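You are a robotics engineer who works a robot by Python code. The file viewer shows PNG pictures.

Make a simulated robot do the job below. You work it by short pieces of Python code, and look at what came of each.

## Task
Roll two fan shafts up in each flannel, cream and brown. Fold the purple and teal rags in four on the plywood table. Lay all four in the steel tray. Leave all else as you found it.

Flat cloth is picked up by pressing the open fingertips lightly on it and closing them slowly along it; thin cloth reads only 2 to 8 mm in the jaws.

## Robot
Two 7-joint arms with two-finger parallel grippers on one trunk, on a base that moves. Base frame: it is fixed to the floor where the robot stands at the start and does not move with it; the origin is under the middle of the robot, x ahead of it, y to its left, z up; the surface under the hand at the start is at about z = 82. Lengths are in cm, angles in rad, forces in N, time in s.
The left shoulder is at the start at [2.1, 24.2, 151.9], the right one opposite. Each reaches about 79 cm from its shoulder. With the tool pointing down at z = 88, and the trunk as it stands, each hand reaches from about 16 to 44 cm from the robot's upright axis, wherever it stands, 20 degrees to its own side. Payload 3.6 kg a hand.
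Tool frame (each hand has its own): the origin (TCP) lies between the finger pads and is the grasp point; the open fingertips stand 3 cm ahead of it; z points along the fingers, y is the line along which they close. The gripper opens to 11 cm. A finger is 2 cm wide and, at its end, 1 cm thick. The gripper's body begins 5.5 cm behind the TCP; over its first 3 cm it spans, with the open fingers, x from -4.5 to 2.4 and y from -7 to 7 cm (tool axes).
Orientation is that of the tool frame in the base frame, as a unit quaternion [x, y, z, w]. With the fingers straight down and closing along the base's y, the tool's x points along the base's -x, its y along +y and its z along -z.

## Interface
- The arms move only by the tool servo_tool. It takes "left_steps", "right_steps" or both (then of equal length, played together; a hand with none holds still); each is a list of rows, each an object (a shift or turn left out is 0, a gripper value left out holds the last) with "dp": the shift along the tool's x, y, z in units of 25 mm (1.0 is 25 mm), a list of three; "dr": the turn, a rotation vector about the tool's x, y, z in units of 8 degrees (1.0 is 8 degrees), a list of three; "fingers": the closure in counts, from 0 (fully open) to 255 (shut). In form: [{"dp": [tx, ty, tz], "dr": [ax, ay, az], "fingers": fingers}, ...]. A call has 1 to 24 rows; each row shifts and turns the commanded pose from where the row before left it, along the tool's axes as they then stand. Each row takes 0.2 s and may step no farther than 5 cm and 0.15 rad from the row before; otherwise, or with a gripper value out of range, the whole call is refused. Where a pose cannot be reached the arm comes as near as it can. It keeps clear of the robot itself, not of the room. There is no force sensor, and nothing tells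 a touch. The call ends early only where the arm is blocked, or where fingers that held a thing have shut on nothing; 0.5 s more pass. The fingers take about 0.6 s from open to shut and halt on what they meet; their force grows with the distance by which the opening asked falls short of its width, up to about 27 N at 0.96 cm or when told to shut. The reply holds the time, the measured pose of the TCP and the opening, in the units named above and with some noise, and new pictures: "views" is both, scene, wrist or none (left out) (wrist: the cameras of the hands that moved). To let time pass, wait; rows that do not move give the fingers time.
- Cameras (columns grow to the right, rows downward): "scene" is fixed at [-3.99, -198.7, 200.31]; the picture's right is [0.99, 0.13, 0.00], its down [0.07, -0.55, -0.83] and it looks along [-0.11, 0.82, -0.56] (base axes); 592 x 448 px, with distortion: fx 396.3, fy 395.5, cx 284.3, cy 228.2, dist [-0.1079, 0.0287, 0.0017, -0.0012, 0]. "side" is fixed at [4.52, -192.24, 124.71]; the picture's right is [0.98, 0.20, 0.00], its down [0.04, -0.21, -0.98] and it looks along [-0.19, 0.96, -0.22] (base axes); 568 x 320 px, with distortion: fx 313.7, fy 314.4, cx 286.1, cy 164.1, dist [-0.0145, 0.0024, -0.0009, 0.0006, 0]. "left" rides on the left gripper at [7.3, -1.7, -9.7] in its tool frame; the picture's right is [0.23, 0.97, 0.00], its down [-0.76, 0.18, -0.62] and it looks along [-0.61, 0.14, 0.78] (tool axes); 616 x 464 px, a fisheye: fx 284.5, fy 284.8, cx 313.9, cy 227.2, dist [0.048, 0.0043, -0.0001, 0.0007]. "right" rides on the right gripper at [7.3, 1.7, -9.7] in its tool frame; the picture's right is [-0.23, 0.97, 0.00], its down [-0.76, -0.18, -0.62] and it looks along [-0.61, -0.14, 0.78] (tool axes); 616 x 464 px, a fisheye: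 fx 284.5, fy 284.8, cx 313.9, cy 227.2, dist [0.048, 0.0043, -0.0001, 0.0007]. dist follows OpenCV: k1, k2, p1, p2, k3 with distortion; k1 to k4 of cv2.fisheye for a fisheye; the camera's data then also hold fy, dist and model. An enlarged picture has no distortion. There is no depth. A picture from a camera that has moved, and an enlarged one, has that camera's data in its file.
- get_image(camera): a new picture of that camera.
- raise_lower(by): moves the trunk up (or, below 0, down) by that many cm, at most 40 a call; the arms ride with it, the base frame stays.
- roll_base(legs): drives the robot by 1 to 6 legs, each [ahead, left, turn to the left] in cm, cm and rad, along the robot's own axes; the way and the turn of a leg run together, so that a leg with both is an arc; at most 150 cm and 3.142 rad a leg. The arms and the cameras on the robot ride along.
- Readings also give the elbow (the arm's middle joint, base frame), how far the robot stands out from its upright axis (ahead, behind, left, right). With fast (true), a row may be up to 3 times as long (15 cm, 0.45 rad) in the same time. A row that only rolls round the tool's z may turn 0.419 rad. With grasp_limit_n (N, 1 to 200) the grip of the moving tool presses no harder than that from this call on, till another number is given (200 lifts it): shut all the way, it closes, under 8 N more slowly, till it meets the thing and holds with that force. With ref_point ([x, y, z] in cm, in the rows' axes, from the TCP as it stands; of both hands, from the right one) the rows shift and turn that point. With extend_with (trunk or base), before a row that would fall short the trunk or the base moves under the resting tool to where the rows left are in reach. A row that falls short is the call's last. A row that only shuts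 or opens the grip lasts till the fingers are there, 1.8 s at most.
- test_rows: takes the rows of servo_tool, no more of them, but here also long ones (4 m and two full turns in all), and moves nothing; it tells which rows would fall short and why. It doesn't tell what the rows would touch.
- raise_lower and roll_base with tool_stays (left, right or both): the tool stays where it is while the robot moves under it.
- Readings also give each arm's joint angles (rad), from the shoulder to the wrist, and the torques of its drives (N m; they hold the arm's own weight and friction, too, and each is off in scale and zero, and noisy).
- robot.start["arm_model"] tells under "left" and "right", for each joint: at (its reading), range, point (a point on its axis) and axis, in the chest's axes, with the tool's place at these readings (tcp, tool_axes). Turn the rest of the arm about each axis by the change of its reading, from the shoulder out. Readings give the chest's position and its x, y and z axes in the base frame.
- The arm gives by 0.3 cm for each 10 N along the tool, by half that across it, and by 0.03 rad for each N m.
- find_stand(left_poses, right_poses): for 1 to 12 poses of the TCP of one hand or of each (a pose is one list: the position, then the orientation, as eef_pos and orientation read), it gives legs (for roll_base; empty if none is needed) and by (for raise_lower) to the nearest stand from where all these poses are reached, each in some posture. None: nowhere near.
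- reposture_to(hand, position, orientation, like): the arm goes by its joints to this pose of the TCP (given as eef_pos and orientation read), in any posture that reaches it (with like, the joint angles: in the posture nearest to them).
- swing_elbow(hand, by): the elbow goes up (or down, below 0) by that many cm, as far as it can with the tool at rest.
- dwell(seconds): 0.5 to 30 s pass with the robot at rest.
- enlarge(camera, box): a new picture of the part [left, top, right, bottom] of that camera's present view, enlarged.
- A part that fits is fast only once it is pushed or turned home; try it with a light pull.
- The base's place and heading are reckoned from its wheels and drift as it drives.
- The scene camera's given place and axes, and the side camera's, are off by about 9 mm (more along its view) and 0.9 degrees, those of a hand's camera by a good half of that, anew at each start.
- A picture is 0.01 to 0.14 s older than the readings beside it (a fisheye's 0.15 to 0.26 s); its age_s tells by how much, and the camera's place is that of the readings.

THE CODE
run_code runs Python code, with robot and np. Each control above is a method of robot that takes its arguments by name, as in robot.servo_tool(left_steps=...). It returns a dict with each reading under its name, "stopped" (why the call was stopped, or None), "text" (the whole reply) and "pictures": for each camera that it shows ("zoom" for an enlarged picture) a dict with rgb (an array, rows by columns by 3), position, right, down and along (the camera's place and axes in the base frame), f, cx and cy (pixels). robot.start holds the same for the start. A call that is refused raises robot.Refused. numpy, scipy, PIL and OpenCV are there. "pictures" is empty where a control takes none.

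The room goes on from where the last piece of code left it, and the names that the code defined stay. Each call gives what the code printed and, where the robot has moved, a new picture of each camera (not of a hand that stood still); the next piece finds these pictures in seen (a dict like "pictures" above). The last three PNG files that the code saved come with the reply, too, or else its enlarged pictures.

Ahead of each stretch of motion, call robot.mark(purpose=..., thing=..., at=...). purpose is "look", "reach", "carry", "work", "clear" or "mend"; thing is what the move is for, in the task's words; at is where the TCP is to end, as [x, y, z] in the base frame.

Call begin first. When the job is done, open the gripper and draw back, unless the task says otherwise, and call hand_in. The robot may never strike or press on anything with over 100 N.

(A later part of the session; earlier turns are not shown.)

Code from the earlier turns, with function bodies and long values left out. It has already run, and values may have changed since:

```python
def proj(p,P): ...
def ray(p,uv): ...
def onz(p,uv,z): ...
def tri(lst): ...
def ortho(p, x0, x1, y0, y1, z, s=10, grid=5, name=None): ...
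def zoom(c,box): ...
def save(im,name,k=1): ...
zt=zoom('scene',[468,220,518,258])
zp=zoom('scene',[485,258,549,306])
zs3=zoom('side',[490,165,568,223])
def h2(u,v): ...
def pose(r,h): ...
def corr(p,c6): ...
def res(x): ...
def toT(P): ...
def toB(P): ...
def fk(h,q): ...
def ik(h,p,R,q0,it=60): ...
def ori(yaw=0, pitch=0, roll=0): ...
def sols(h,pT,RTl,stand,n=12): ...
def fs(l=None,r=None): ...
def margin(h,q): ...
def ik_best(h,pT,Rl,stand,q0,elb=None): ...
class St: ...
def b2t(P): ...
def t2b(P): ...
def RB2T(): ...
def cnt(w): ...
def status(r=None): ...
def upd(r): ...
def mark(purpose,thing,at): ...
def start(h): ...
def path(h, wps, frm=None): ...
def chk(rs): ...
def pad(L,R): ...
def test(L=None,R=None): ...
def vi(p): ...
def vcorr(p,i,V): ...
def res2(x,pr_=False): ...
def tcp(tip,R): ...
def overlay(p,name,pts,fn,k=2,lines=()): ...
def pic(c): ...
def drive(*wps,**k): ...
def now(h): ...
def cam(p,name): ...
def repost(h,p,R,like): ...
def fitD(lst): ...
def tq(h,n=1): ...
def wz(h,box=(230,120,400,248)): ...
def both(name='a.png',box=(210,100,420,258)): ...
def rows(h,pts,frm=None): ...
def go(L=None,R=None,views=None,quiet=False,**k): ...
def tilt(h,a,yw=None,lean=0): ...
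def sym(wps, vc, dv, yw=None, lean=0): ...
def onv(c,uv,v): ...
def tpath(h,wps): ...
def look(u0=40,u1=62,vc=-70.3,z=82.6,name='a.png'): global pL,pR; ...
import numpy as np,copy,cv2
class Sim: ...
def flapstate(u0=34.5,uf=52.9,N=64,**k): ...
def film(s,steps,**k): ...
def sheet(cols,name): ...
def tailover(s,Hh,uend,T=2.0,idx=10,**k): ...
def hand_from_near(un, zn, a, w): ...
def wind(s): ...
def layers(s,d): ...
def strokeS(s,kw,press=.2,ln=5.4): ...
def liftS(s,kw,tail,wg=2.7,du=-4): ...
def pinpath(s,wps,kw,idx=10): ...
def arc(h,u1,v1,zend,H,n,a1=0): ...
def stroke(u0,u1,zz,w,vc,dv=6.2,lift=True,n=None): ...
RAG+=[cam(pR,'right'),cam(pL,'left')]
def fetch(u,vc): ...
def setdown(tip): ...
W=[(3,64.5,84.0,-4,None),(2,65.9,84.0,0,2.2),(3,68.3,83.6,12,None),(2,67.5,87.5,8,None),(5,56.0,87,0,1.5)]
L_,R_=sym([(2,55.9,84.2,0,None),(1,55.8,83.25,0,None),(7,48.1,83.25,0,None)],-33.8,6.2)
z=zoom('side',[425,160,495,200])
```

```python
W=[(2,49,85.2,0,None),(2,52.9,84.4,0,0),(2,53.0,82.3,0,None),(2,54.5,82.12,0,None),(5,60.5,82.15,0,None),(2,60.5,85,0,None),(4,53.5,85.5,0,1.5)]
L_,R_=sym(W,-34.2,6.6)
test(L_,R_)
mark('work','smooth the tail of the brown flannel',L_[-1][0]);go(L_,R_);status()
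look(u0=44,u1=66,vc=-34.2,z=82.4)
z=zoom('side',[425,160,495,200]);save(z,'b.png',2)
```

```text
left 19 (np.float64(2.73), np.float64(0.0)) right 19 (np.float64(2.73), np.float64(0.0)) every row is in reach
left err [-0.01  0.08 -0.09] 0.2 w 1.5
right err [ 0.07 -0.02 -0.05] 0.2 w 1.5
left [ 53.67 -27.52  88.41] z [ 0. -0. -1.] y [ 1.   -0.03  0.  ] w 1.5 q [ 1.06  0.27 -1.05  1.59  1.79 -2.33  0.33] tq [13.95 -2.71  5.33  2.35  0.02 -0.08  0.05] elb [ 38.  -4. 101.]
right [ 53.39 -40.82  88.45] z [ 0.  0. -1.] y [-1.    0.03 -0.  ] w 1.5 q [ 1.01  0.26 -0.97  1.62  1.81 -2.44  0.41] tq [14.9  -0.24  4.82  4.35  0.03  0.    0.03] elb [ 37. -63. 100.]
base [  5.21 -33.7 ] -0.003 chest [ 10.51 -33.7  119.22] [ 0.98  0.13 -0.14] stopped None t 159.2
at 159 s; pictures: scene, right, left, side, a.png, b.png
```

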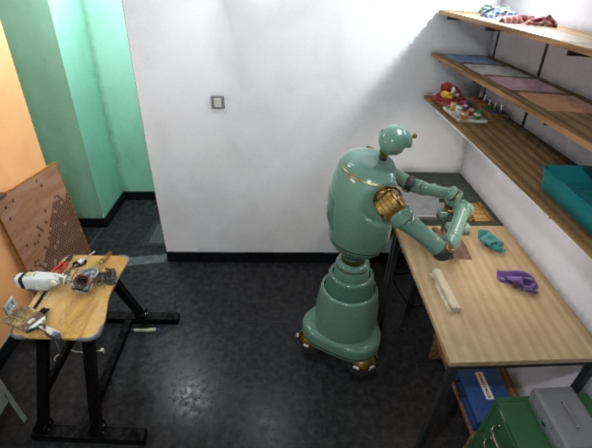

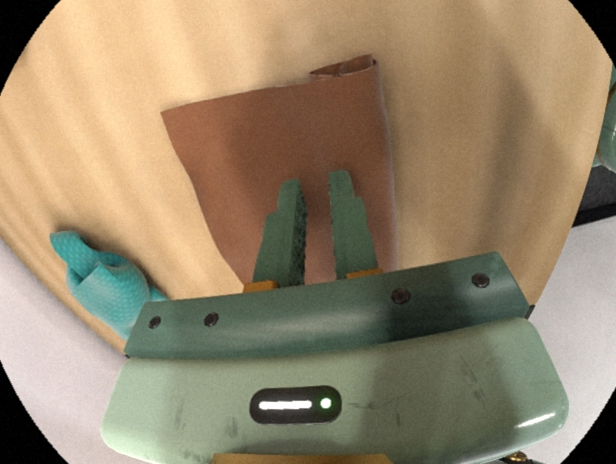

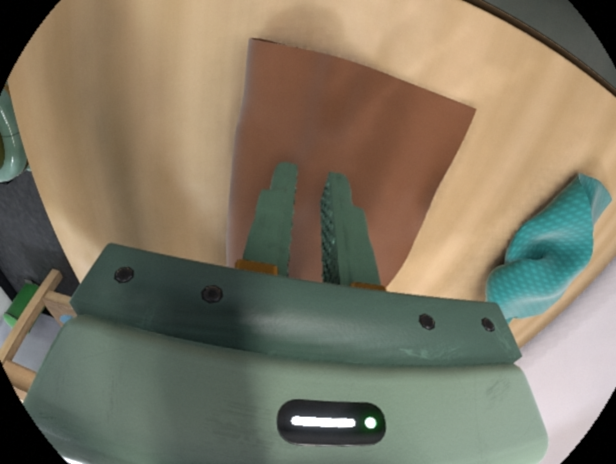

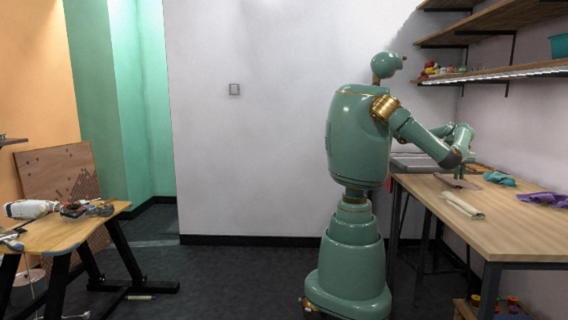

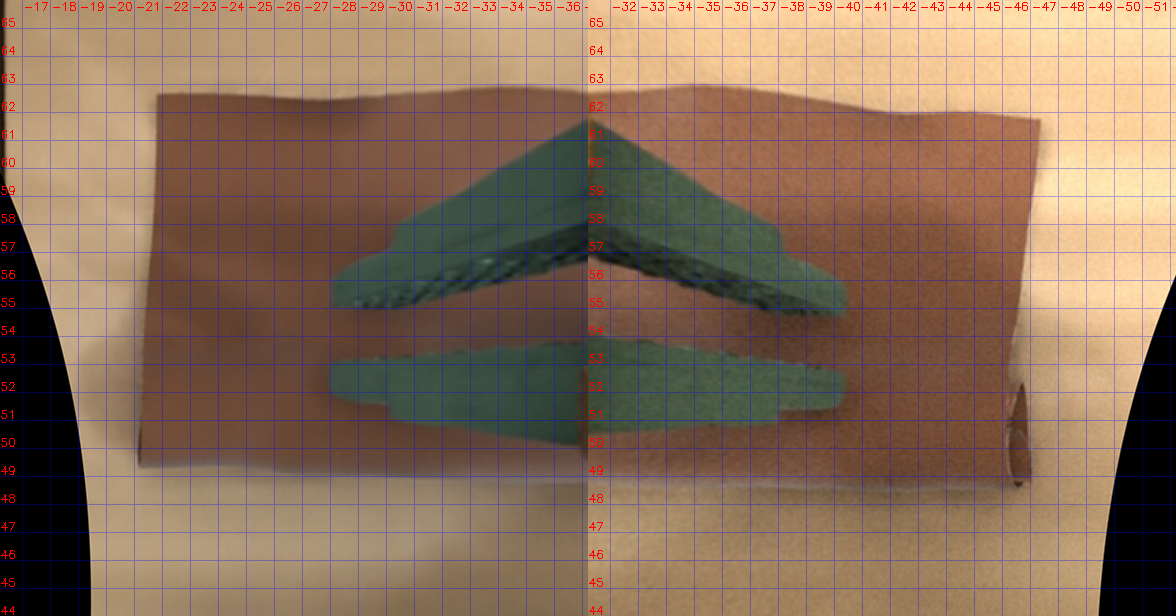

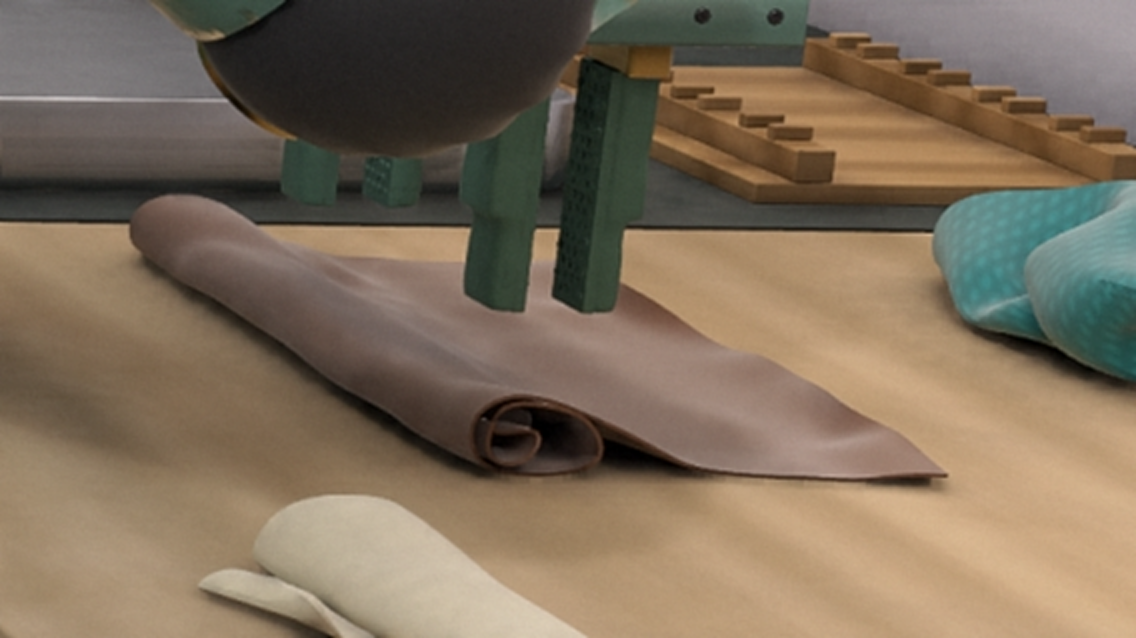

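```python
L_,R_=sym([(1,53.1,84.4,0,None),(1,53.0,83.27,0,None),(7,44.8,83.3,0,None)],-33.65,6.2)
mark('work','roll the brown flannel',L_[-1][0]);go(L_,R_)
look(u0=38,u1=60,vc=-34.2,z=82.6)
z=zoom('side',[415,160,485,200]);save(z,'b.png',2)
```

```text
left err [0.05 0.08 0.06] 0.3 w 1.5
right err [ 0.05 -0.05  0.03] 0.2 w 1.5
at 161 s; pictures: scene, right, left, side, a.png, b.png
```

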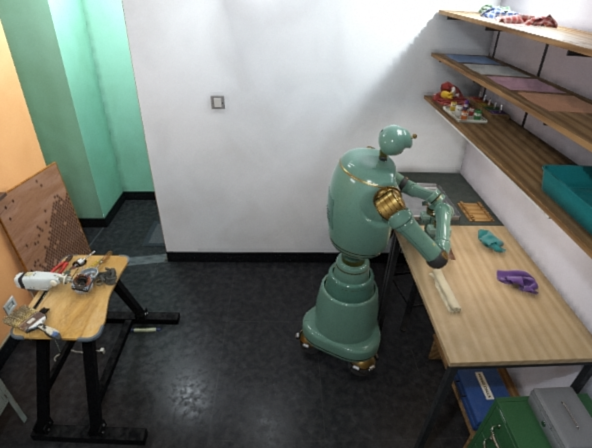

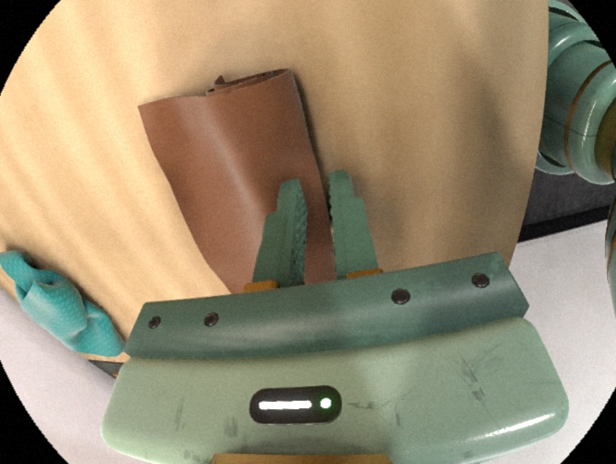

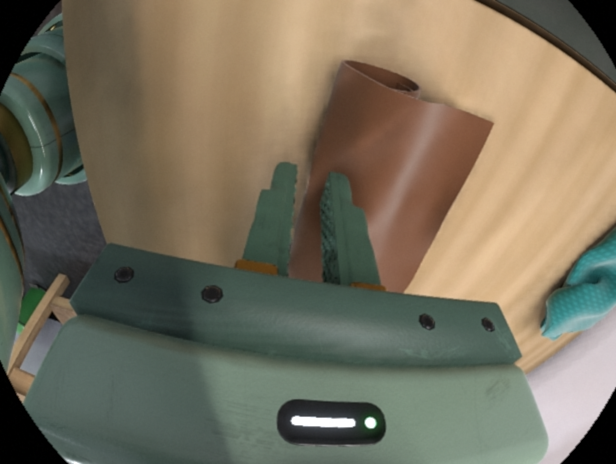

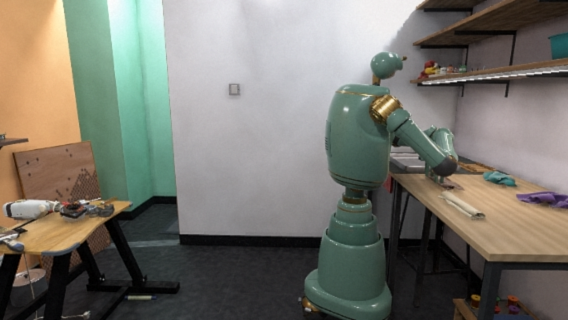

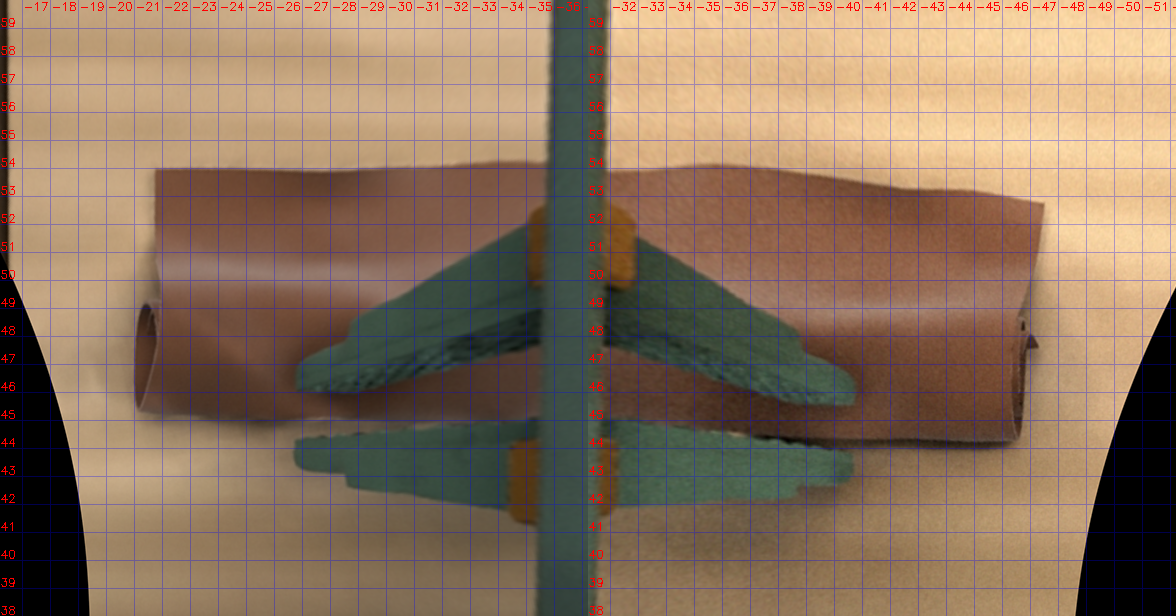

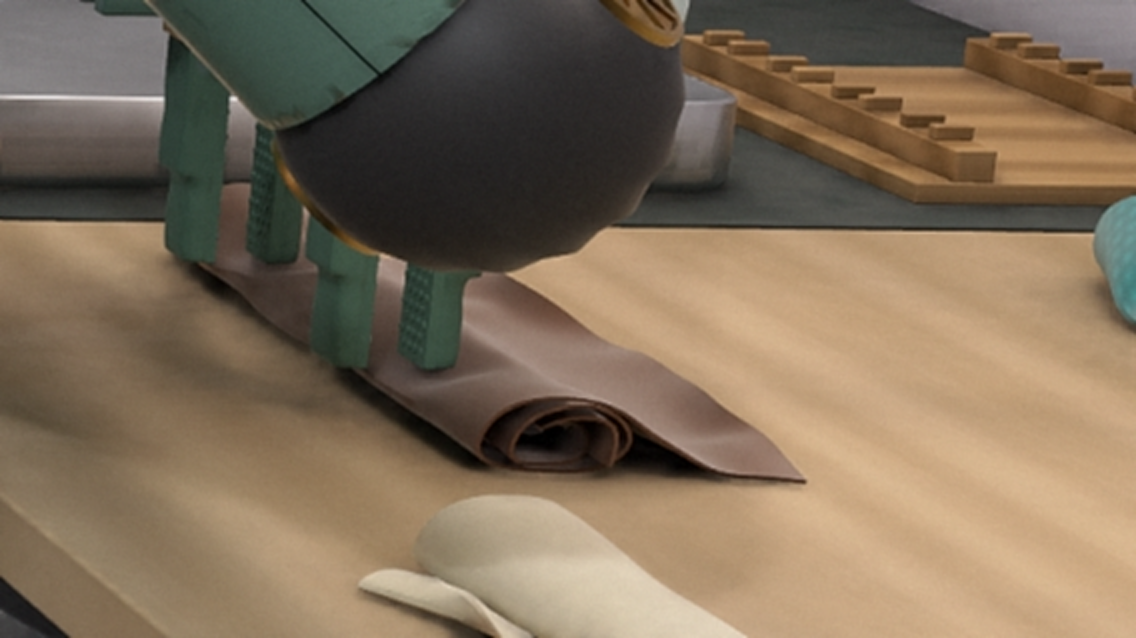

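```python
YW=-2
L_,R_=stroke(49.5,41.7,83.36,1.5,-33.5)
mark('work','roll the brown flannel',L_[-1][0]);go(L_,R_)
look(u0=34,u1=56,vc=-34.2,z=82.8)
z=zoom('side',[405,160,475,200]);save(z,'b.png',2)
```

```text
left err [0.11 0.06 0.09] 0.7 w 1.53
right err [0.05 0.03 0.06] 0.5 w 1.52
at 165 s; pictures: scene, right, left, side, a.png, b.png
```

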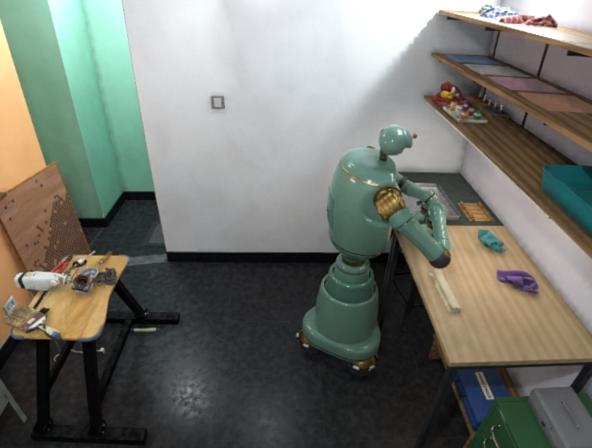

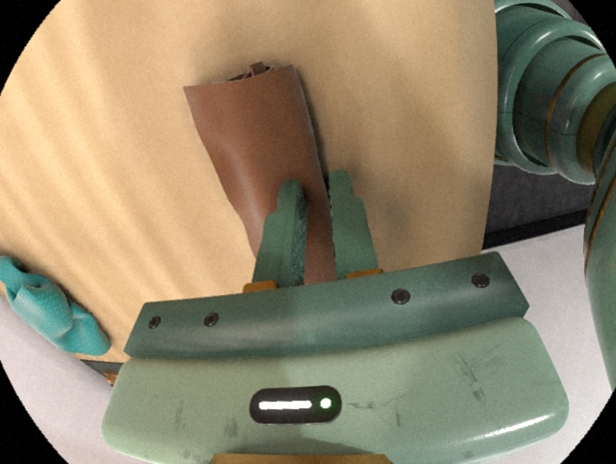

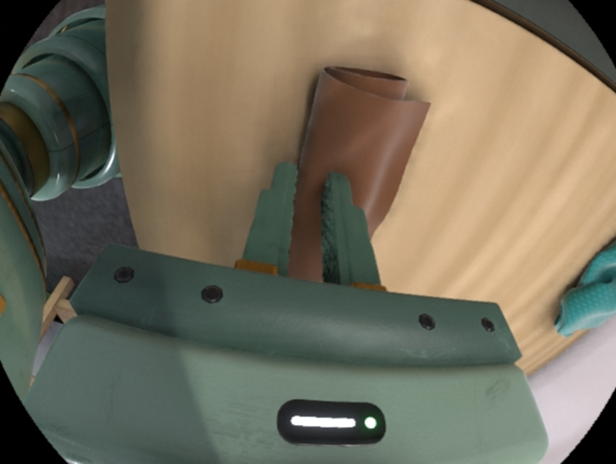

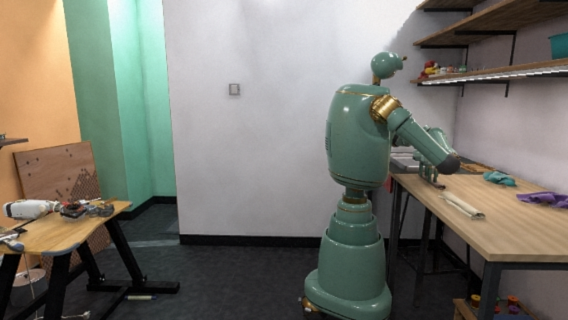

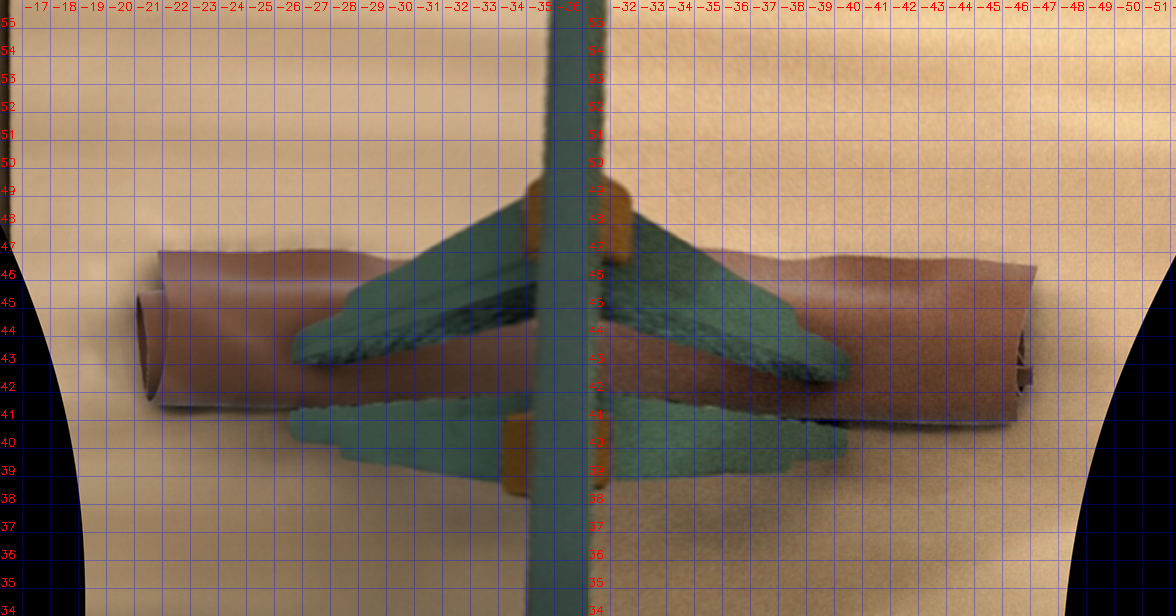

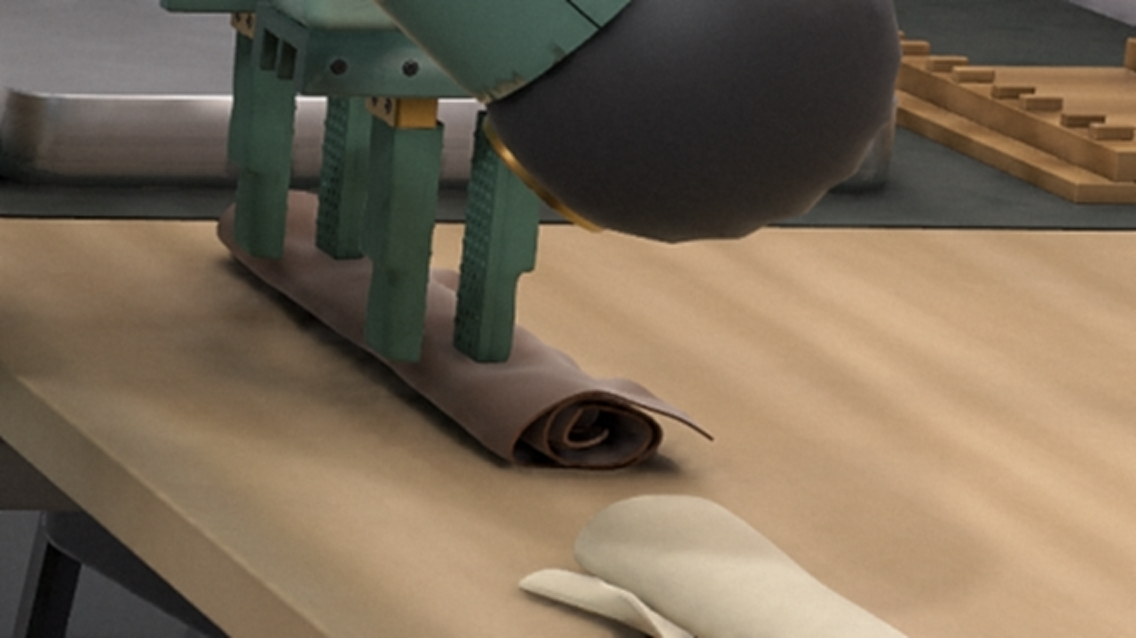

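```python
L_,R_=stroke(46.1,38.0,83.4,1.5,-33.35)
mark('work','roll the brown flannel',L_[-1][0]);go(L_,R_)
look(u0=30,u1=52,vc=-34.2,z=82.8)
z=zoom('side',[395,160,465,200]);save(z,'b.png',2)
```

```text
left err [0.1  0.08 0.09] 0.6 w 1.46
right err [ 0.1  -0.01  0.1 ] 0.4 w 1.47
at 168 s; pictures: scene, right, left, side, a.png, b.png
```

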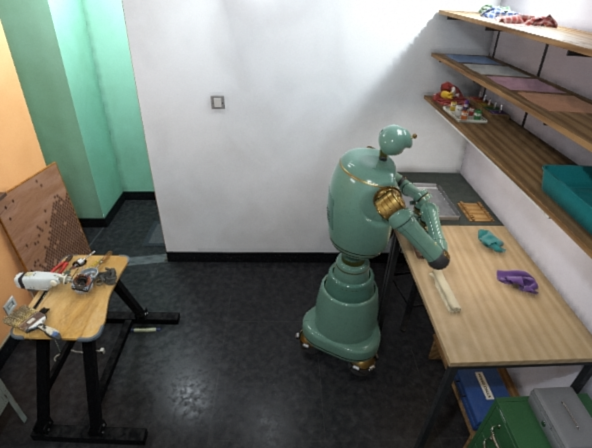

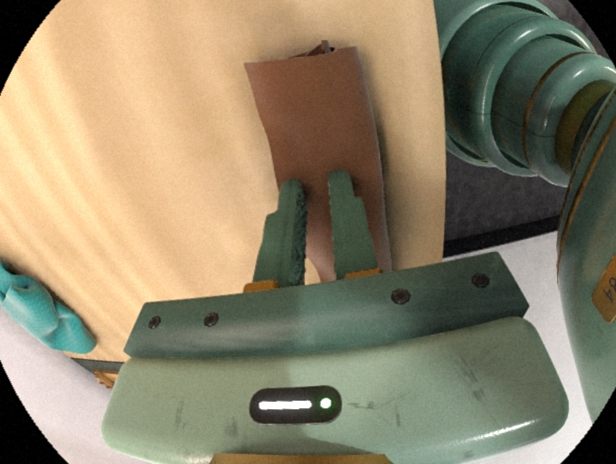

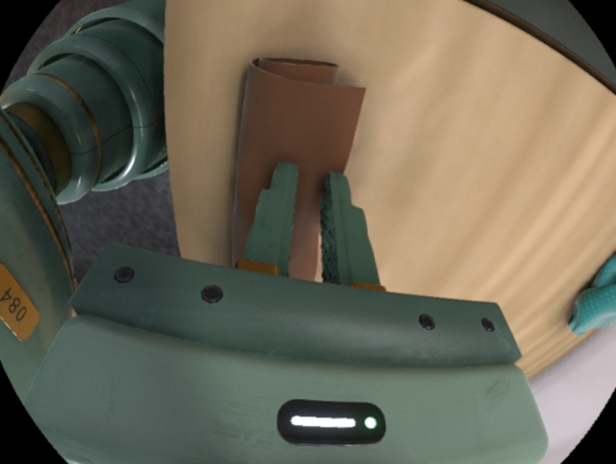

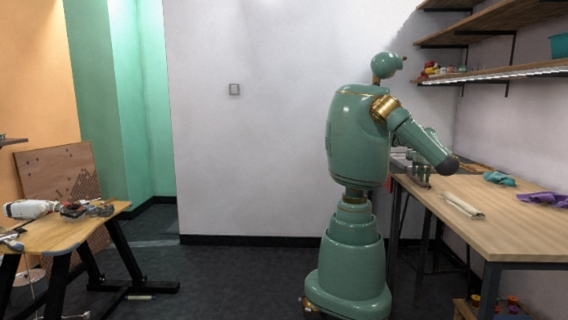

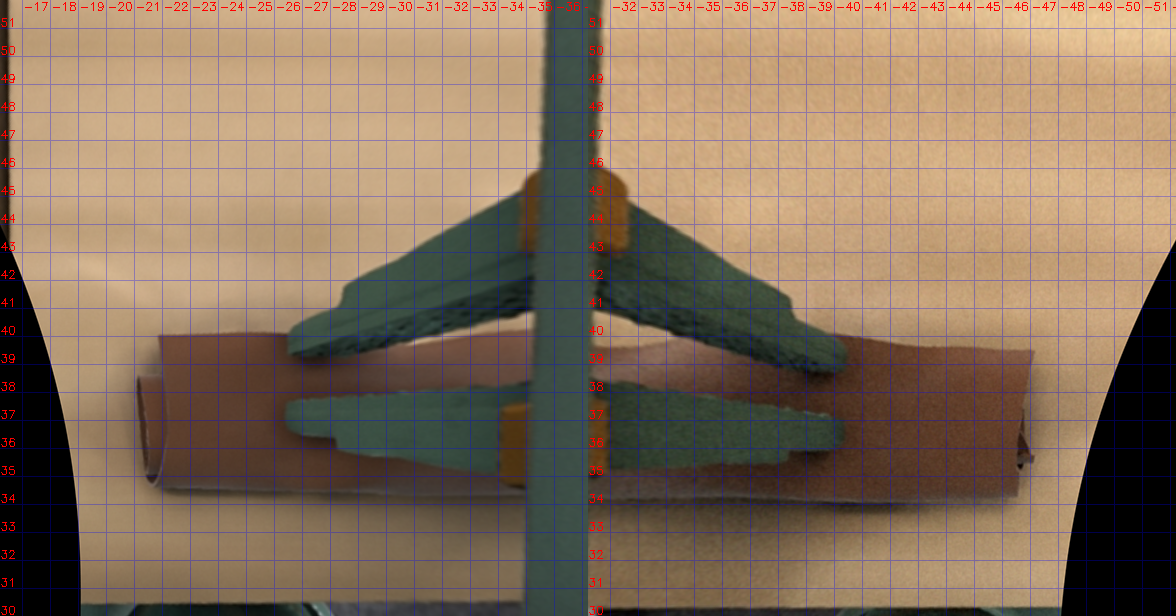

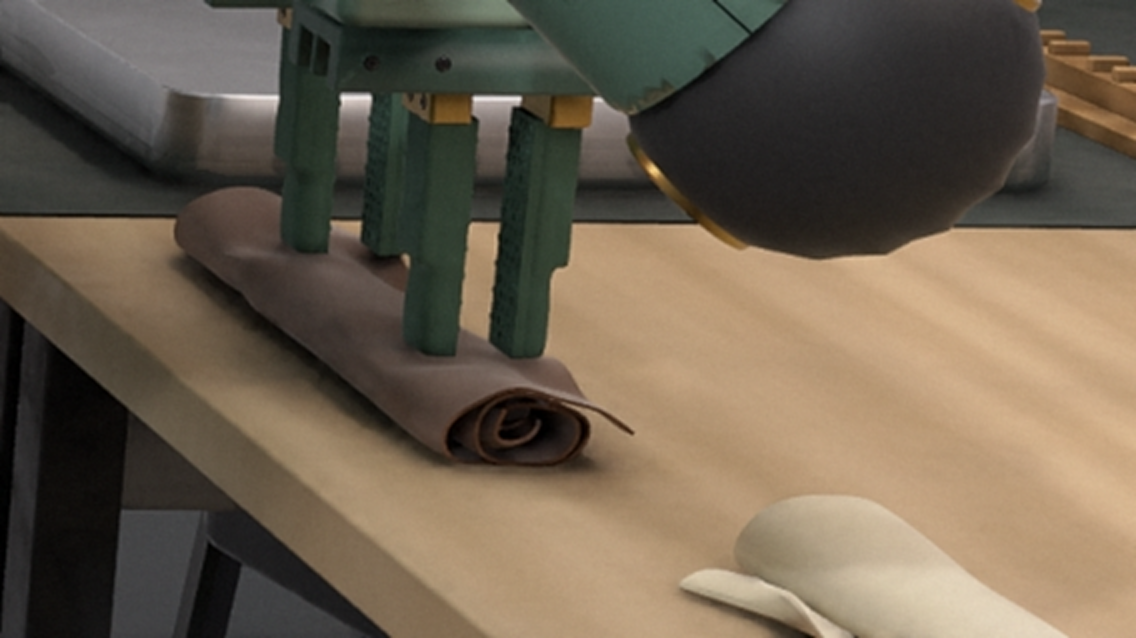

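```python
import inspect
status()
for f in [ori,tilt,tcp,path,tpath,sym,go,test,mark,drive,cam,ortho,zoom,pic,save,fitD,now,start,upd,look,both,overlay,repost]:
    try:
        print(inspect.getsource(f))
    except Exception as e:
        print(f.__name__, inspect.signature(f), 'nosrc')
```

```text
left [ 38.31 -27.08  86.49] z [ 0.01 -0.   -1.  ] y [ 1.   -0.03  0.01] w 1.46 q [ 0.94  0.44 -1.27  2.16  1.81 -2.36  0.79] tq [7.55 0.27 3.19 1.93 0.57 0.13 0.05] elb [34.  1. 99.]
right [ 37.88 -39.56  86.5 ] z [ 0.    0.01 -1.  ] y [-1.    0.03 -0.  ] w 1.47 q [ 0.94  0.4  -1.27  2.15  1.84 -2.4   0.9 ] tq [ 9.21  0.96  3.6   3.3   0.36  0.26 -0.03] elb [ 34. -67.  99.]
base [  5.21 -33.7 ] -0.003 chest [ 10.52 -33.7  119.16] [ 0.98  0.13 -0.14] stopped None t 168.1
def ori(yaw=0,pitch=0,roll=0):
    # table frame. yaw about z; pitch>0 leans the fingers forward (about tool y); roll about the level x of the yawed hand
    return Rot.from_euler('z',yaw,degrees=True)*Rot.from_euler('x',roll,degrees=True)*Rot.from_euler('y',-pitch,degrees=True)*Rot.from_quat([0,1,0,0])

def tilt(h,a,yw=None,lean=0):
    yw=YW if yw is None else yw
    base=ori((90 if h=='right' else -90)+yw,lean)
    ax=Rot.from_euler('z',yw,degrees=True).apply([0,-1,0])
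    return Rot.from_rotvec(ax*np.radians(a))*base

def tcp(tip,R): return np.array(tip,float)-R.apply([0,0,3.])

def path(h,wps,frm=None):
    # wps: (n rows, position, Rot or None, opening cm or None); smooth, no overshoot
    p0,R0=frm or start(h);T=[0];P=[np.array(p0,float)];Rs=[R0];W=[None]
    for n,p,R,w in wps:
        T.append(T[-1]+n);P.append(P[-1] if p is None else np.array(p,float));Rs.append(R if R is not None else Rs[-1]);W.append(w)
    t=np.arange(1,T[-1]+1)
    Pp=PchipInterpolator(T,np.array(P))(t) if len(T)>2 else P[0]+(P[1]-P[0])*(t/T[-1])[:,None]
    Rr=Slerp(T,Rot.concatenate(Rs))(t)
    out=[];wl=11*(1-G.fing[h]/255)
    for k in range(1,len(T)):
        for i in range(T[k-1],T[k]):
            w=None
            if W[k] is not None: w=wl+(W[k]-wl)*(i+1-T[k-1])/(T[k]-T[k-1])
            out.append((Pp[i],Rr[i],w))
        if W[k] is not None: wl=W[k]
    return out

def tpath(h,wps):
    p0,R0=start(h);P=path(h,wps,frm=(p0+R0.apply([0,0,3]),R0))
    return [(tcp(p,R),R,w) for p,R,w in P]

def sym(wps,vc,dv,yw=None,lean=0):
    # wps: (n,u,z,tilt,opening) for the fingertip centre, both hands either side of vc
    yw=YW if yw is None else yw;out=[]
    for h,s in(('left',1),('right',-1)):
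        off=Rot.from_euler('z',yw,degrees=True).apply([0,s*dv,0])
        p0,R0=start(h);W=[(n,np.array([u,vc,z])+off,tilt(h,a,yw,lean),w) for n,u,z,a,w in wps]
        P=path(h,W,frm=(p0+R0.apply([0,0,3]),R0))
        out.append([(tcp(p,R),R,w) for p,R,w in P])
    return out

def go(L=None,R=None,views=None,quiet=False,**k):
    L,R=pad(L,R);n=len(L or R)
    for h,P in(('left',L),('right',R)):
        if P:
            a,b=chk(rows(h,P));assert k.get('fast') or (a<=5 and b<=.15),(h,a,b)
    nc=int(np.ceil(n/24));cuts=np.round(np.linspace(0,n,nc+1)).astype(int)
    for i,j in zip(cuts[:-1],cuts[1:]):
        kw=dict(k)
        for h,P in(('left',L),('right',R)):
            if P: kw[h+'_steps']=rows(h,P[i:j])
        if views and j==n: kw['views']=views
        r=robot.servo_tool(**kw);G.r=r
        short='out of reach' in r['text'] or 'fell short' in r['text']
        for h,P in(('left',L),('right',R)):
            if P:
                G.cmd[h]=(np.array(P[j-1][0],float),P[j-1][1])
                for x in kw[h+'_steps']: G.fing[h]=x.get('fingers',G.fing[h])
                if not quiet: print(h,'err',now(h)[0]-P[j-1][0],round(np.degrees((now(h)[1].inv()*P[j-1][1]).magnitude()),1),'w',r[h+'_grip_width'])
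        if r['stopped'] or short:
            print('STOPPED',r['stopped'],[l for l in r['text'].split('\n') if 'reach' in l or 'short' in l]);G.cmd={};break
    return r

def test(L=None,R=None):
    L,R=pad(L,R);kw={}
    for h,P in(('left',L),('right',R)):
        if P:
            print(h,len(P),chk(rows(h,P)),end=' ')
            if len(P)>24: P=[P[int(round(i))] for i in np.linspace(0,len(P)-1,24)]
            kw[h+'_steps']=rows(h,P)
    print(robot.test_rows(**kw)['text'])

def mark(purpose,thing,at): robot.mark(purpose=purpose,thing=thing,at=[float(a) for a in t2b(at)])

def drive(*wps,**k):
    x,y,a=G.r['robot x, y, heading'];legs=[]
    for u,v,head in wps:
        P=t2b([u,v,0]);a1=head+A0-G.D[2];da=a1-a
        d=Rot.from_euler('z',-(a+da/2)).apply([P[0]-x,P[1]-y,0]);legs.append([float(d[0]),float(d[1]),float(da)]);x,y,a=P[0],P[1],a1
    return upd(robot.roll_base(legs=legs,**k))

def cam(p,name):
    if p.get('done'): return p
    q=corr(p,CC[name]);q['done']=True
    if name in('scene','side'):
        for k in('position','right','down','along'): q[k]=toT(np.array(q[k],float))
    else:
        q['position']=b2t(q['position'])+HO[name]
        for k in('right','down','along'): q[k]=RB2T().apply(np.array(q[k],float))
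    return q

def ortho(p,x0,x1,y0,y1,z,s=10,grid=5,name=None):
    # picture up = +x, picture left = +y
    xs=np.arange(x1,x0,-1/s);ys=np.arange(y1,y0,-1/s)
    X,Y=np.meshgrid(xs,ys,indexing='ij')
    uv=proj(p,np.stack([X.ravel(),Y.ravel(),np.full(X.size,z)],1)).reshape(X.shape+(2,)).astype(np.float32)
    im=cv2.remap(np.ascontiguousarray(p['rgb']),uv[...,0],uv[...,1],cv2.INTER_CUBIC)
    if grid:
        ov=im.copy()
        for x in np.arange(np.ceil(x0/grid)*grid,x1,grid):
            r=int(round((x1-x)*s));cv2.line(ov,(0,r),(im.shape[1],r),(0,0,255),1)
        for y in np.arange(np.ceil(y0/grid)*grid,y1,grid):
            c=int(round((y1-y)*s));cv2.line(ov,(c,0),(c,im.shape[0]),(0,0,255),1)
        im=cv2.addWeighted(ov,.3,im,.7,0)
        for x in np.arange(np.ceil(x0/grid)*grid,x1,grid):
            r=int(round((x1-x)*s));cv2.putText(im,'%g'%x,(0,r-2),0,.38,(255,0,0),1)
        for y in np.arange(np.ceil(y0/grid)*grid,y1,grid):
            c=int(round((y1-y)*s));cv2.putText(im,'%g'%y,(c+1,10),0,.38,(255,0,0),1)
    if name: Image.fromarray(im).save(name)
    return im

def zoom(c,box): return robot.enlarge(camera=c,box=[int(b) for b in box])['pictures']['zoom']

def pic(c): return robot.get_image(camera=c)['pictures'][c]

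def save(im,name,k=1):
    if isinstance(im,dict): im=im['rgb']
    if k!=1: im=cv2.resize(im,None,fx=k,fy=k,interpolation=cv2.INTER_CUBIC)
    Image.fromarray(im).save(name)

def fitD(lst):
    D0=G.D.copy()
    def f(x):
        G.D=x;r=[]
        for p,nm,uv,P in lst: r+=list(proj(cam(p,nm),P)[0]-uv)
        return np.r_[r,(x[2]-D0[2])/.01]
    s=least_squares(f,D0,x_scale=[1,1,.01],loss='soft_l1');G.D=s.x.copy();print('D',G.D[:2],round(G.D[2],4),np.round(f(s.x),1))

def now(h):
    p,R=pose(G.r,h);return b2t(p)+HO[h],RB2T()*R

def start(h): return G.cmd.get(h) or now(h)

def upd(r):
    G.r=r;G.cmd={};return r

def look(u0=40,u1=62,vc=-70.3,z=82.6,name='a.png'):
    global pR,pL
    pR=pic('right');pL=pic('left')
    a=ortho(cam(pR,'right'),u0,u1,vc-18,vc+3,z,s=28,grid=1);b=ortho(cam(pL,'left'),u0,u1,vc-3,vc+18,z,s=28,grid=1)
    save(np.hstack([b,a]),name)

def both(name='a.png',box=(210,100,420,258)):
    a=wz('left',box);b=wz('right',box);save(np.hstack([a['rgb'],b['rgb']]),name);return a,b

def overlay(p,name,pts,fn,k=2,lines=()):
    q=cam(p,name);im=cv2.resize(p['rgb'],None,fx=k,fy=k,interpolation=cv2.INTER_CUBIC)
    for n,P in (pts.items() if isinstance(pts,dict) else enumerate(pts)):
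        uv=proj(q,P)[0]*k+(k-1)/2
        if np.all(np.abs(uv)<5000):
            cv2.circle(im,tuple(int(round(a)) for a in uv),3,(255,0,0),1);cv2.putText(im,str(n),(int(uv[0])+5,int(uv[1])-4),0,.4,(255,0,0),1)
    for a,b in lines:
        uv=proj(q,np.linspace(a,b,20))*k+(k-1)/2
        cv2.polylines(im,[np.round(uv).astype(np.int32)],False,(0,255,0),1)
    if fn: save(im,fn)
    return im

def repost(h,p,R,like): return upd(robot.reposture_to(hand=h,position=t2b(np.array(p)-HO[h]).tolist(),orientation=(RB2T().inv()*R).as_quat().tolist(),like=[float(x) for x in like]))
at 168 s; pictures: none, as the robot has not moved
```

```python
ps=pic('scene');save(ps,'a.png',2)
q=cam(ps,'scene')
print(proj(q,np.array([[80,-32,82],[78,-66,82],[55,10,82]])))
zt=zoom('scene',box=[400,95,500,170]) if False else zt
print({k:v for k,v in zt.items() if k!='rgb'}, zt['rgb'].shape)
save(np.hstack([zt['rgb'],zp['rgb']]),'b.png')
print(len(RAG),[type(r) for r in RAG])
```

```text
[[492.82 241.55]
 [519.83 284.31]
 [424.3  201.77]]
{'position': array([  -3.99, -198.7 ,  200.31]), 'right': array([0.99, 0.13, 0.  ]), 'down': array([ 0.07, -0.55, -0.83]), 'along': array([-0.11,  0.82, -0.56]), 'f': 4279.9, 'cx': -2034.1, 'cy': 106.6, 'age_s': 0.092} (450, 592, 3)
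4 [<class 'dict'>, <class 'dict'>, <class 'dict'>, <class 'dict'>]
at 168 s; pictures: a.png, b.png
```

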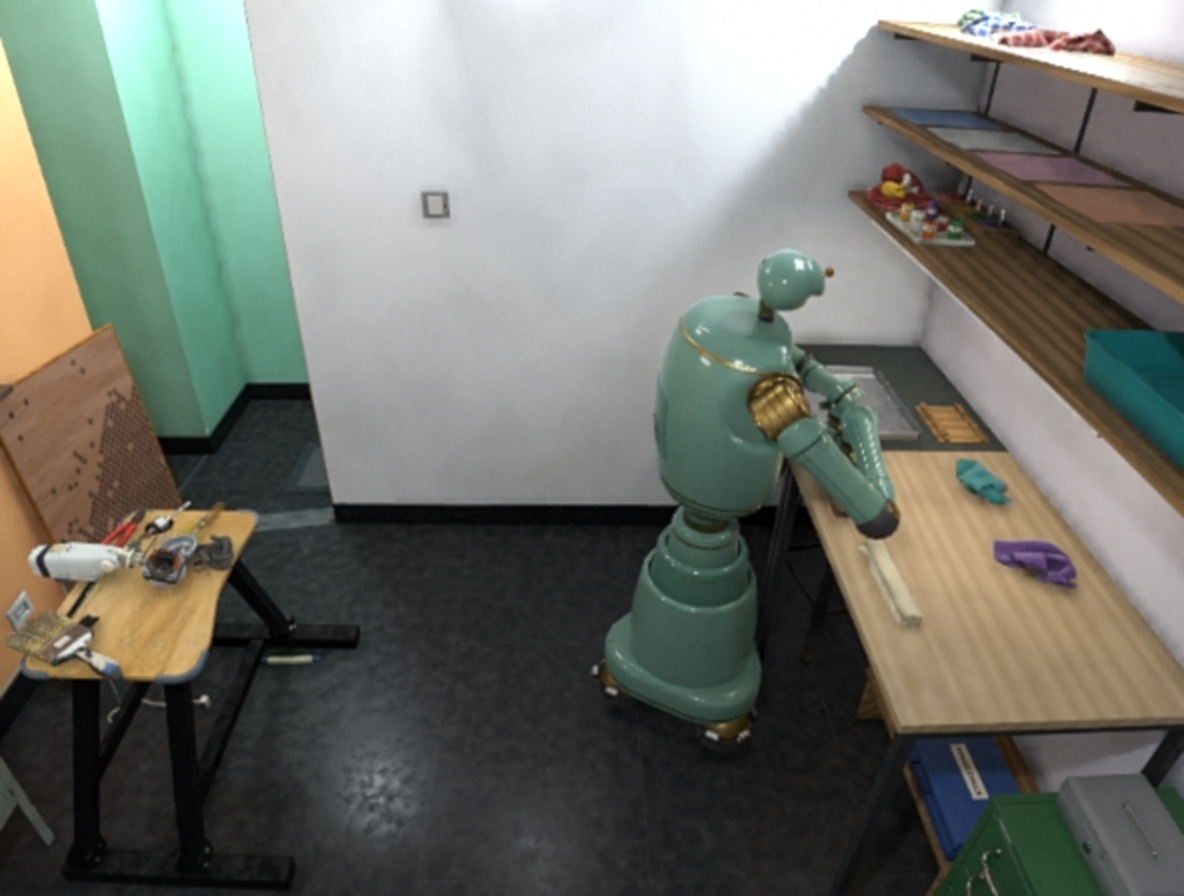

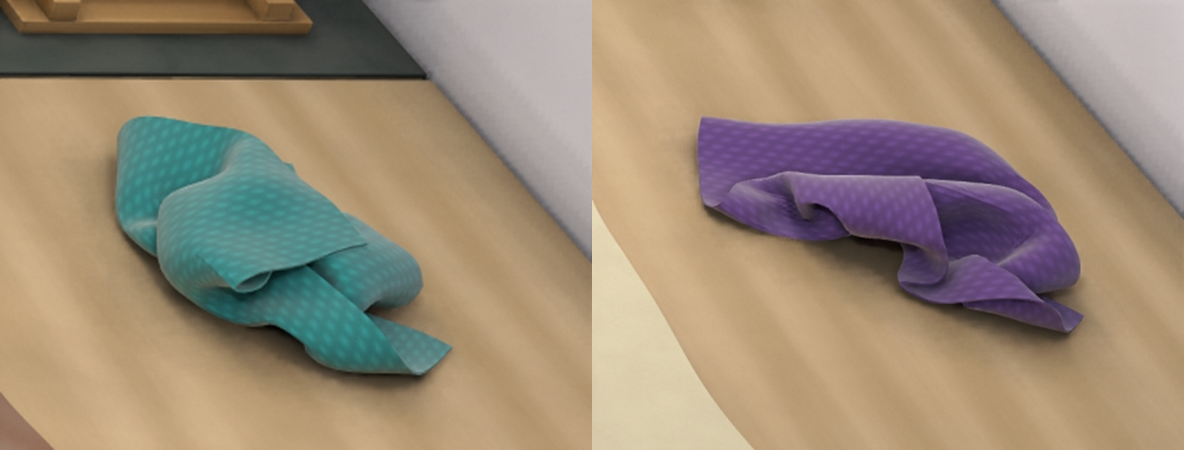

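```python
for i,r in enumerate(RAG):
    print(i,np.round(r['position'],1),np.round(r['along'],2),r['rgb'].shape,r.get('f'))
save(np.vstack([np.hstack([cv2.resize(RAG[0]['rgb'],(616,464)),cv2.resize(RAG[1]['rgb'],(616,464))]),np.hstack([cv2.resize(RAG[2]['rgb'],(616,464)),cv2.resize(RAG[3]['rgb'],(616,464))])]),'a.png')
save(zs3,'b.png',2)
```

```text
0 [ 48.5 -82.3  98.8] [ 0.97 -0.12 -0.2 ] (464, 616, 3) 284.5
1 [ 48.9 -46.8 100.8] [ 0.96 -0.18 -0.21] (464, 616, 3) 284.5
2 [ 48.1 -57.9 106.3] [ 0.2   0.61 -0.76] (464, 616, 3) 284.5
3 [ 47.3 -13.1  99.1] [ 0.97  0.13 -0.21] (464, 616, 3) 284.5
at 168 s; pictures: a.png, b.png
```

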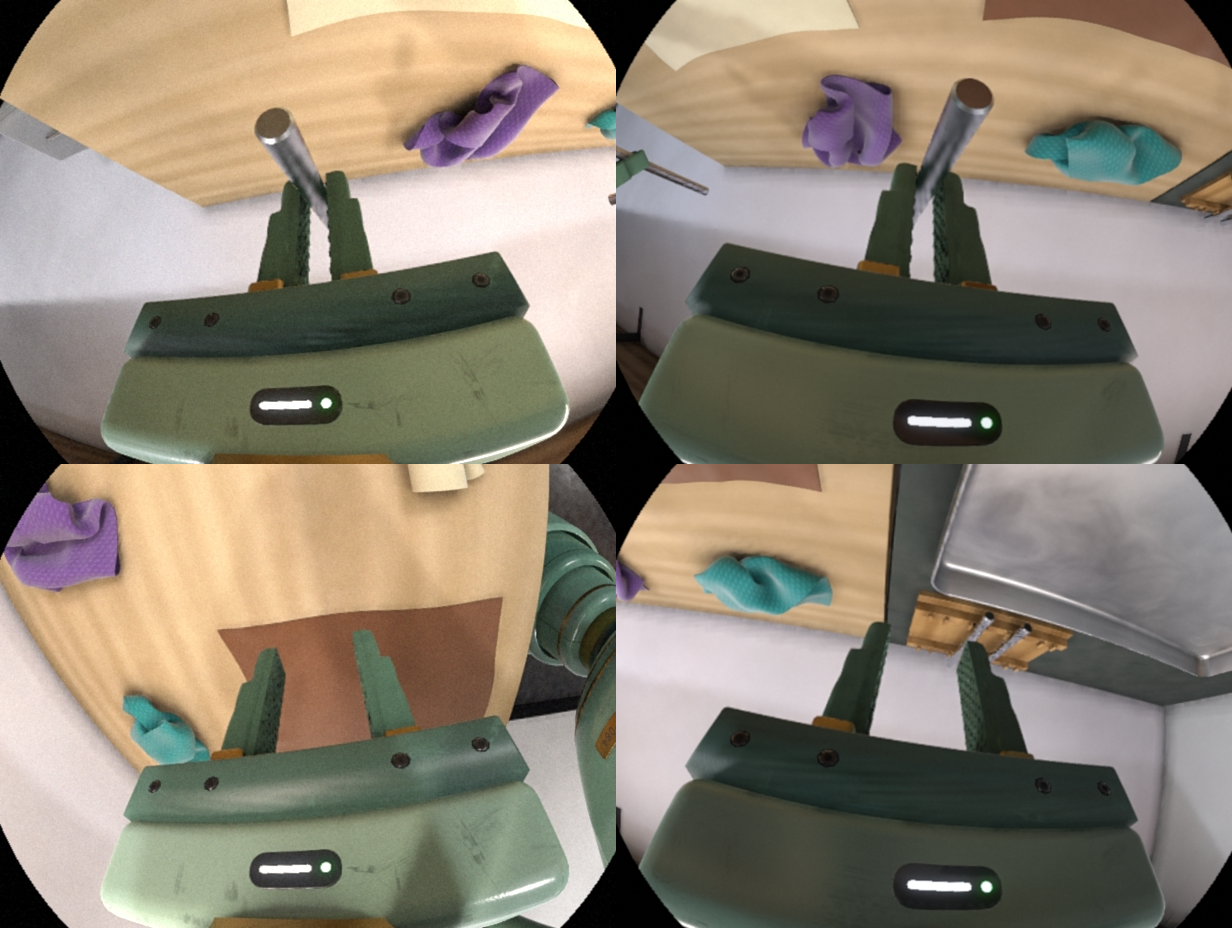

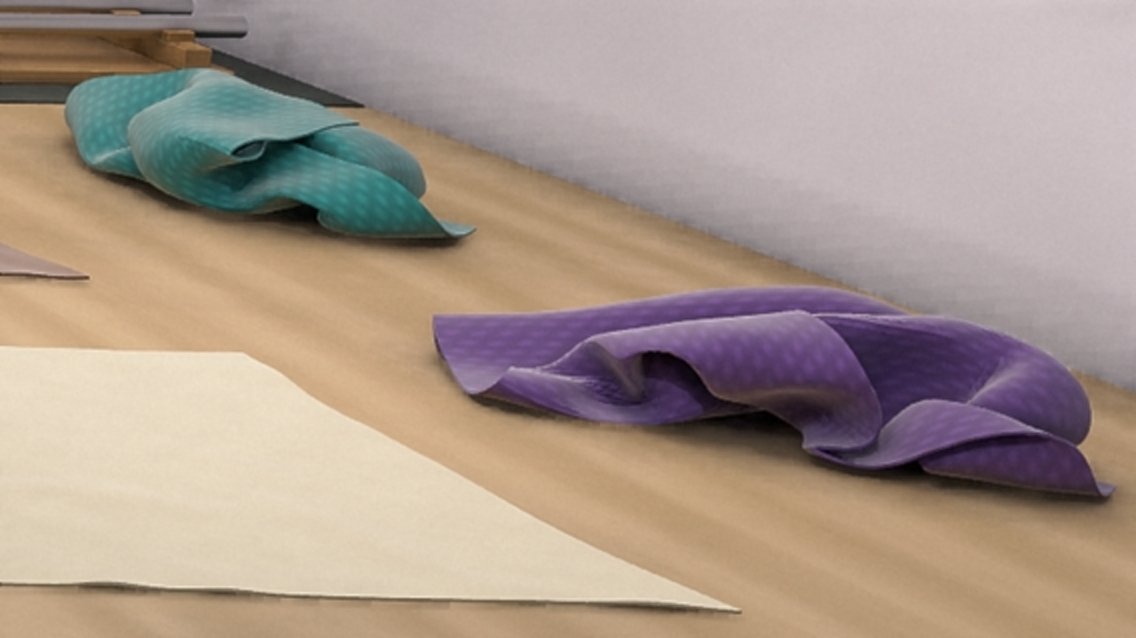

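```python
zt2=zoom('side',box=[432,140,502,180]) if False else None
qs=cam(pic('side'),'side');print(proj(qs,np.array([[80,-32,84],[78,-66,84]])))
c=proj(qs,np.array([[79,-32,84]]))[0]
zts=zoom('side',[c[0]-24,c[1]-13,c[0]+24,c[1]+14])
c=proj(cam(ps,'scene'),np.array([[79,-32,84]]))[0]
zt=zoom('scene',[c[0]-22,c[1]-15,c[0]+22,c[1]+18])
save(zt,'a.png',2);save(zts,'b.png',2)
save(np.hstack([ortho(RAG[1],66,94,-48,-16,83.5,s=18,grid=5),ortho(RAG[3],66,94,-48,-16,83.5,s=18,grid=5)]),'c.png')
```

```text
[[502.49 177.85]
 [550.23 199.33]]
at 168 s; pictures: a.png, b.png, c.png
```

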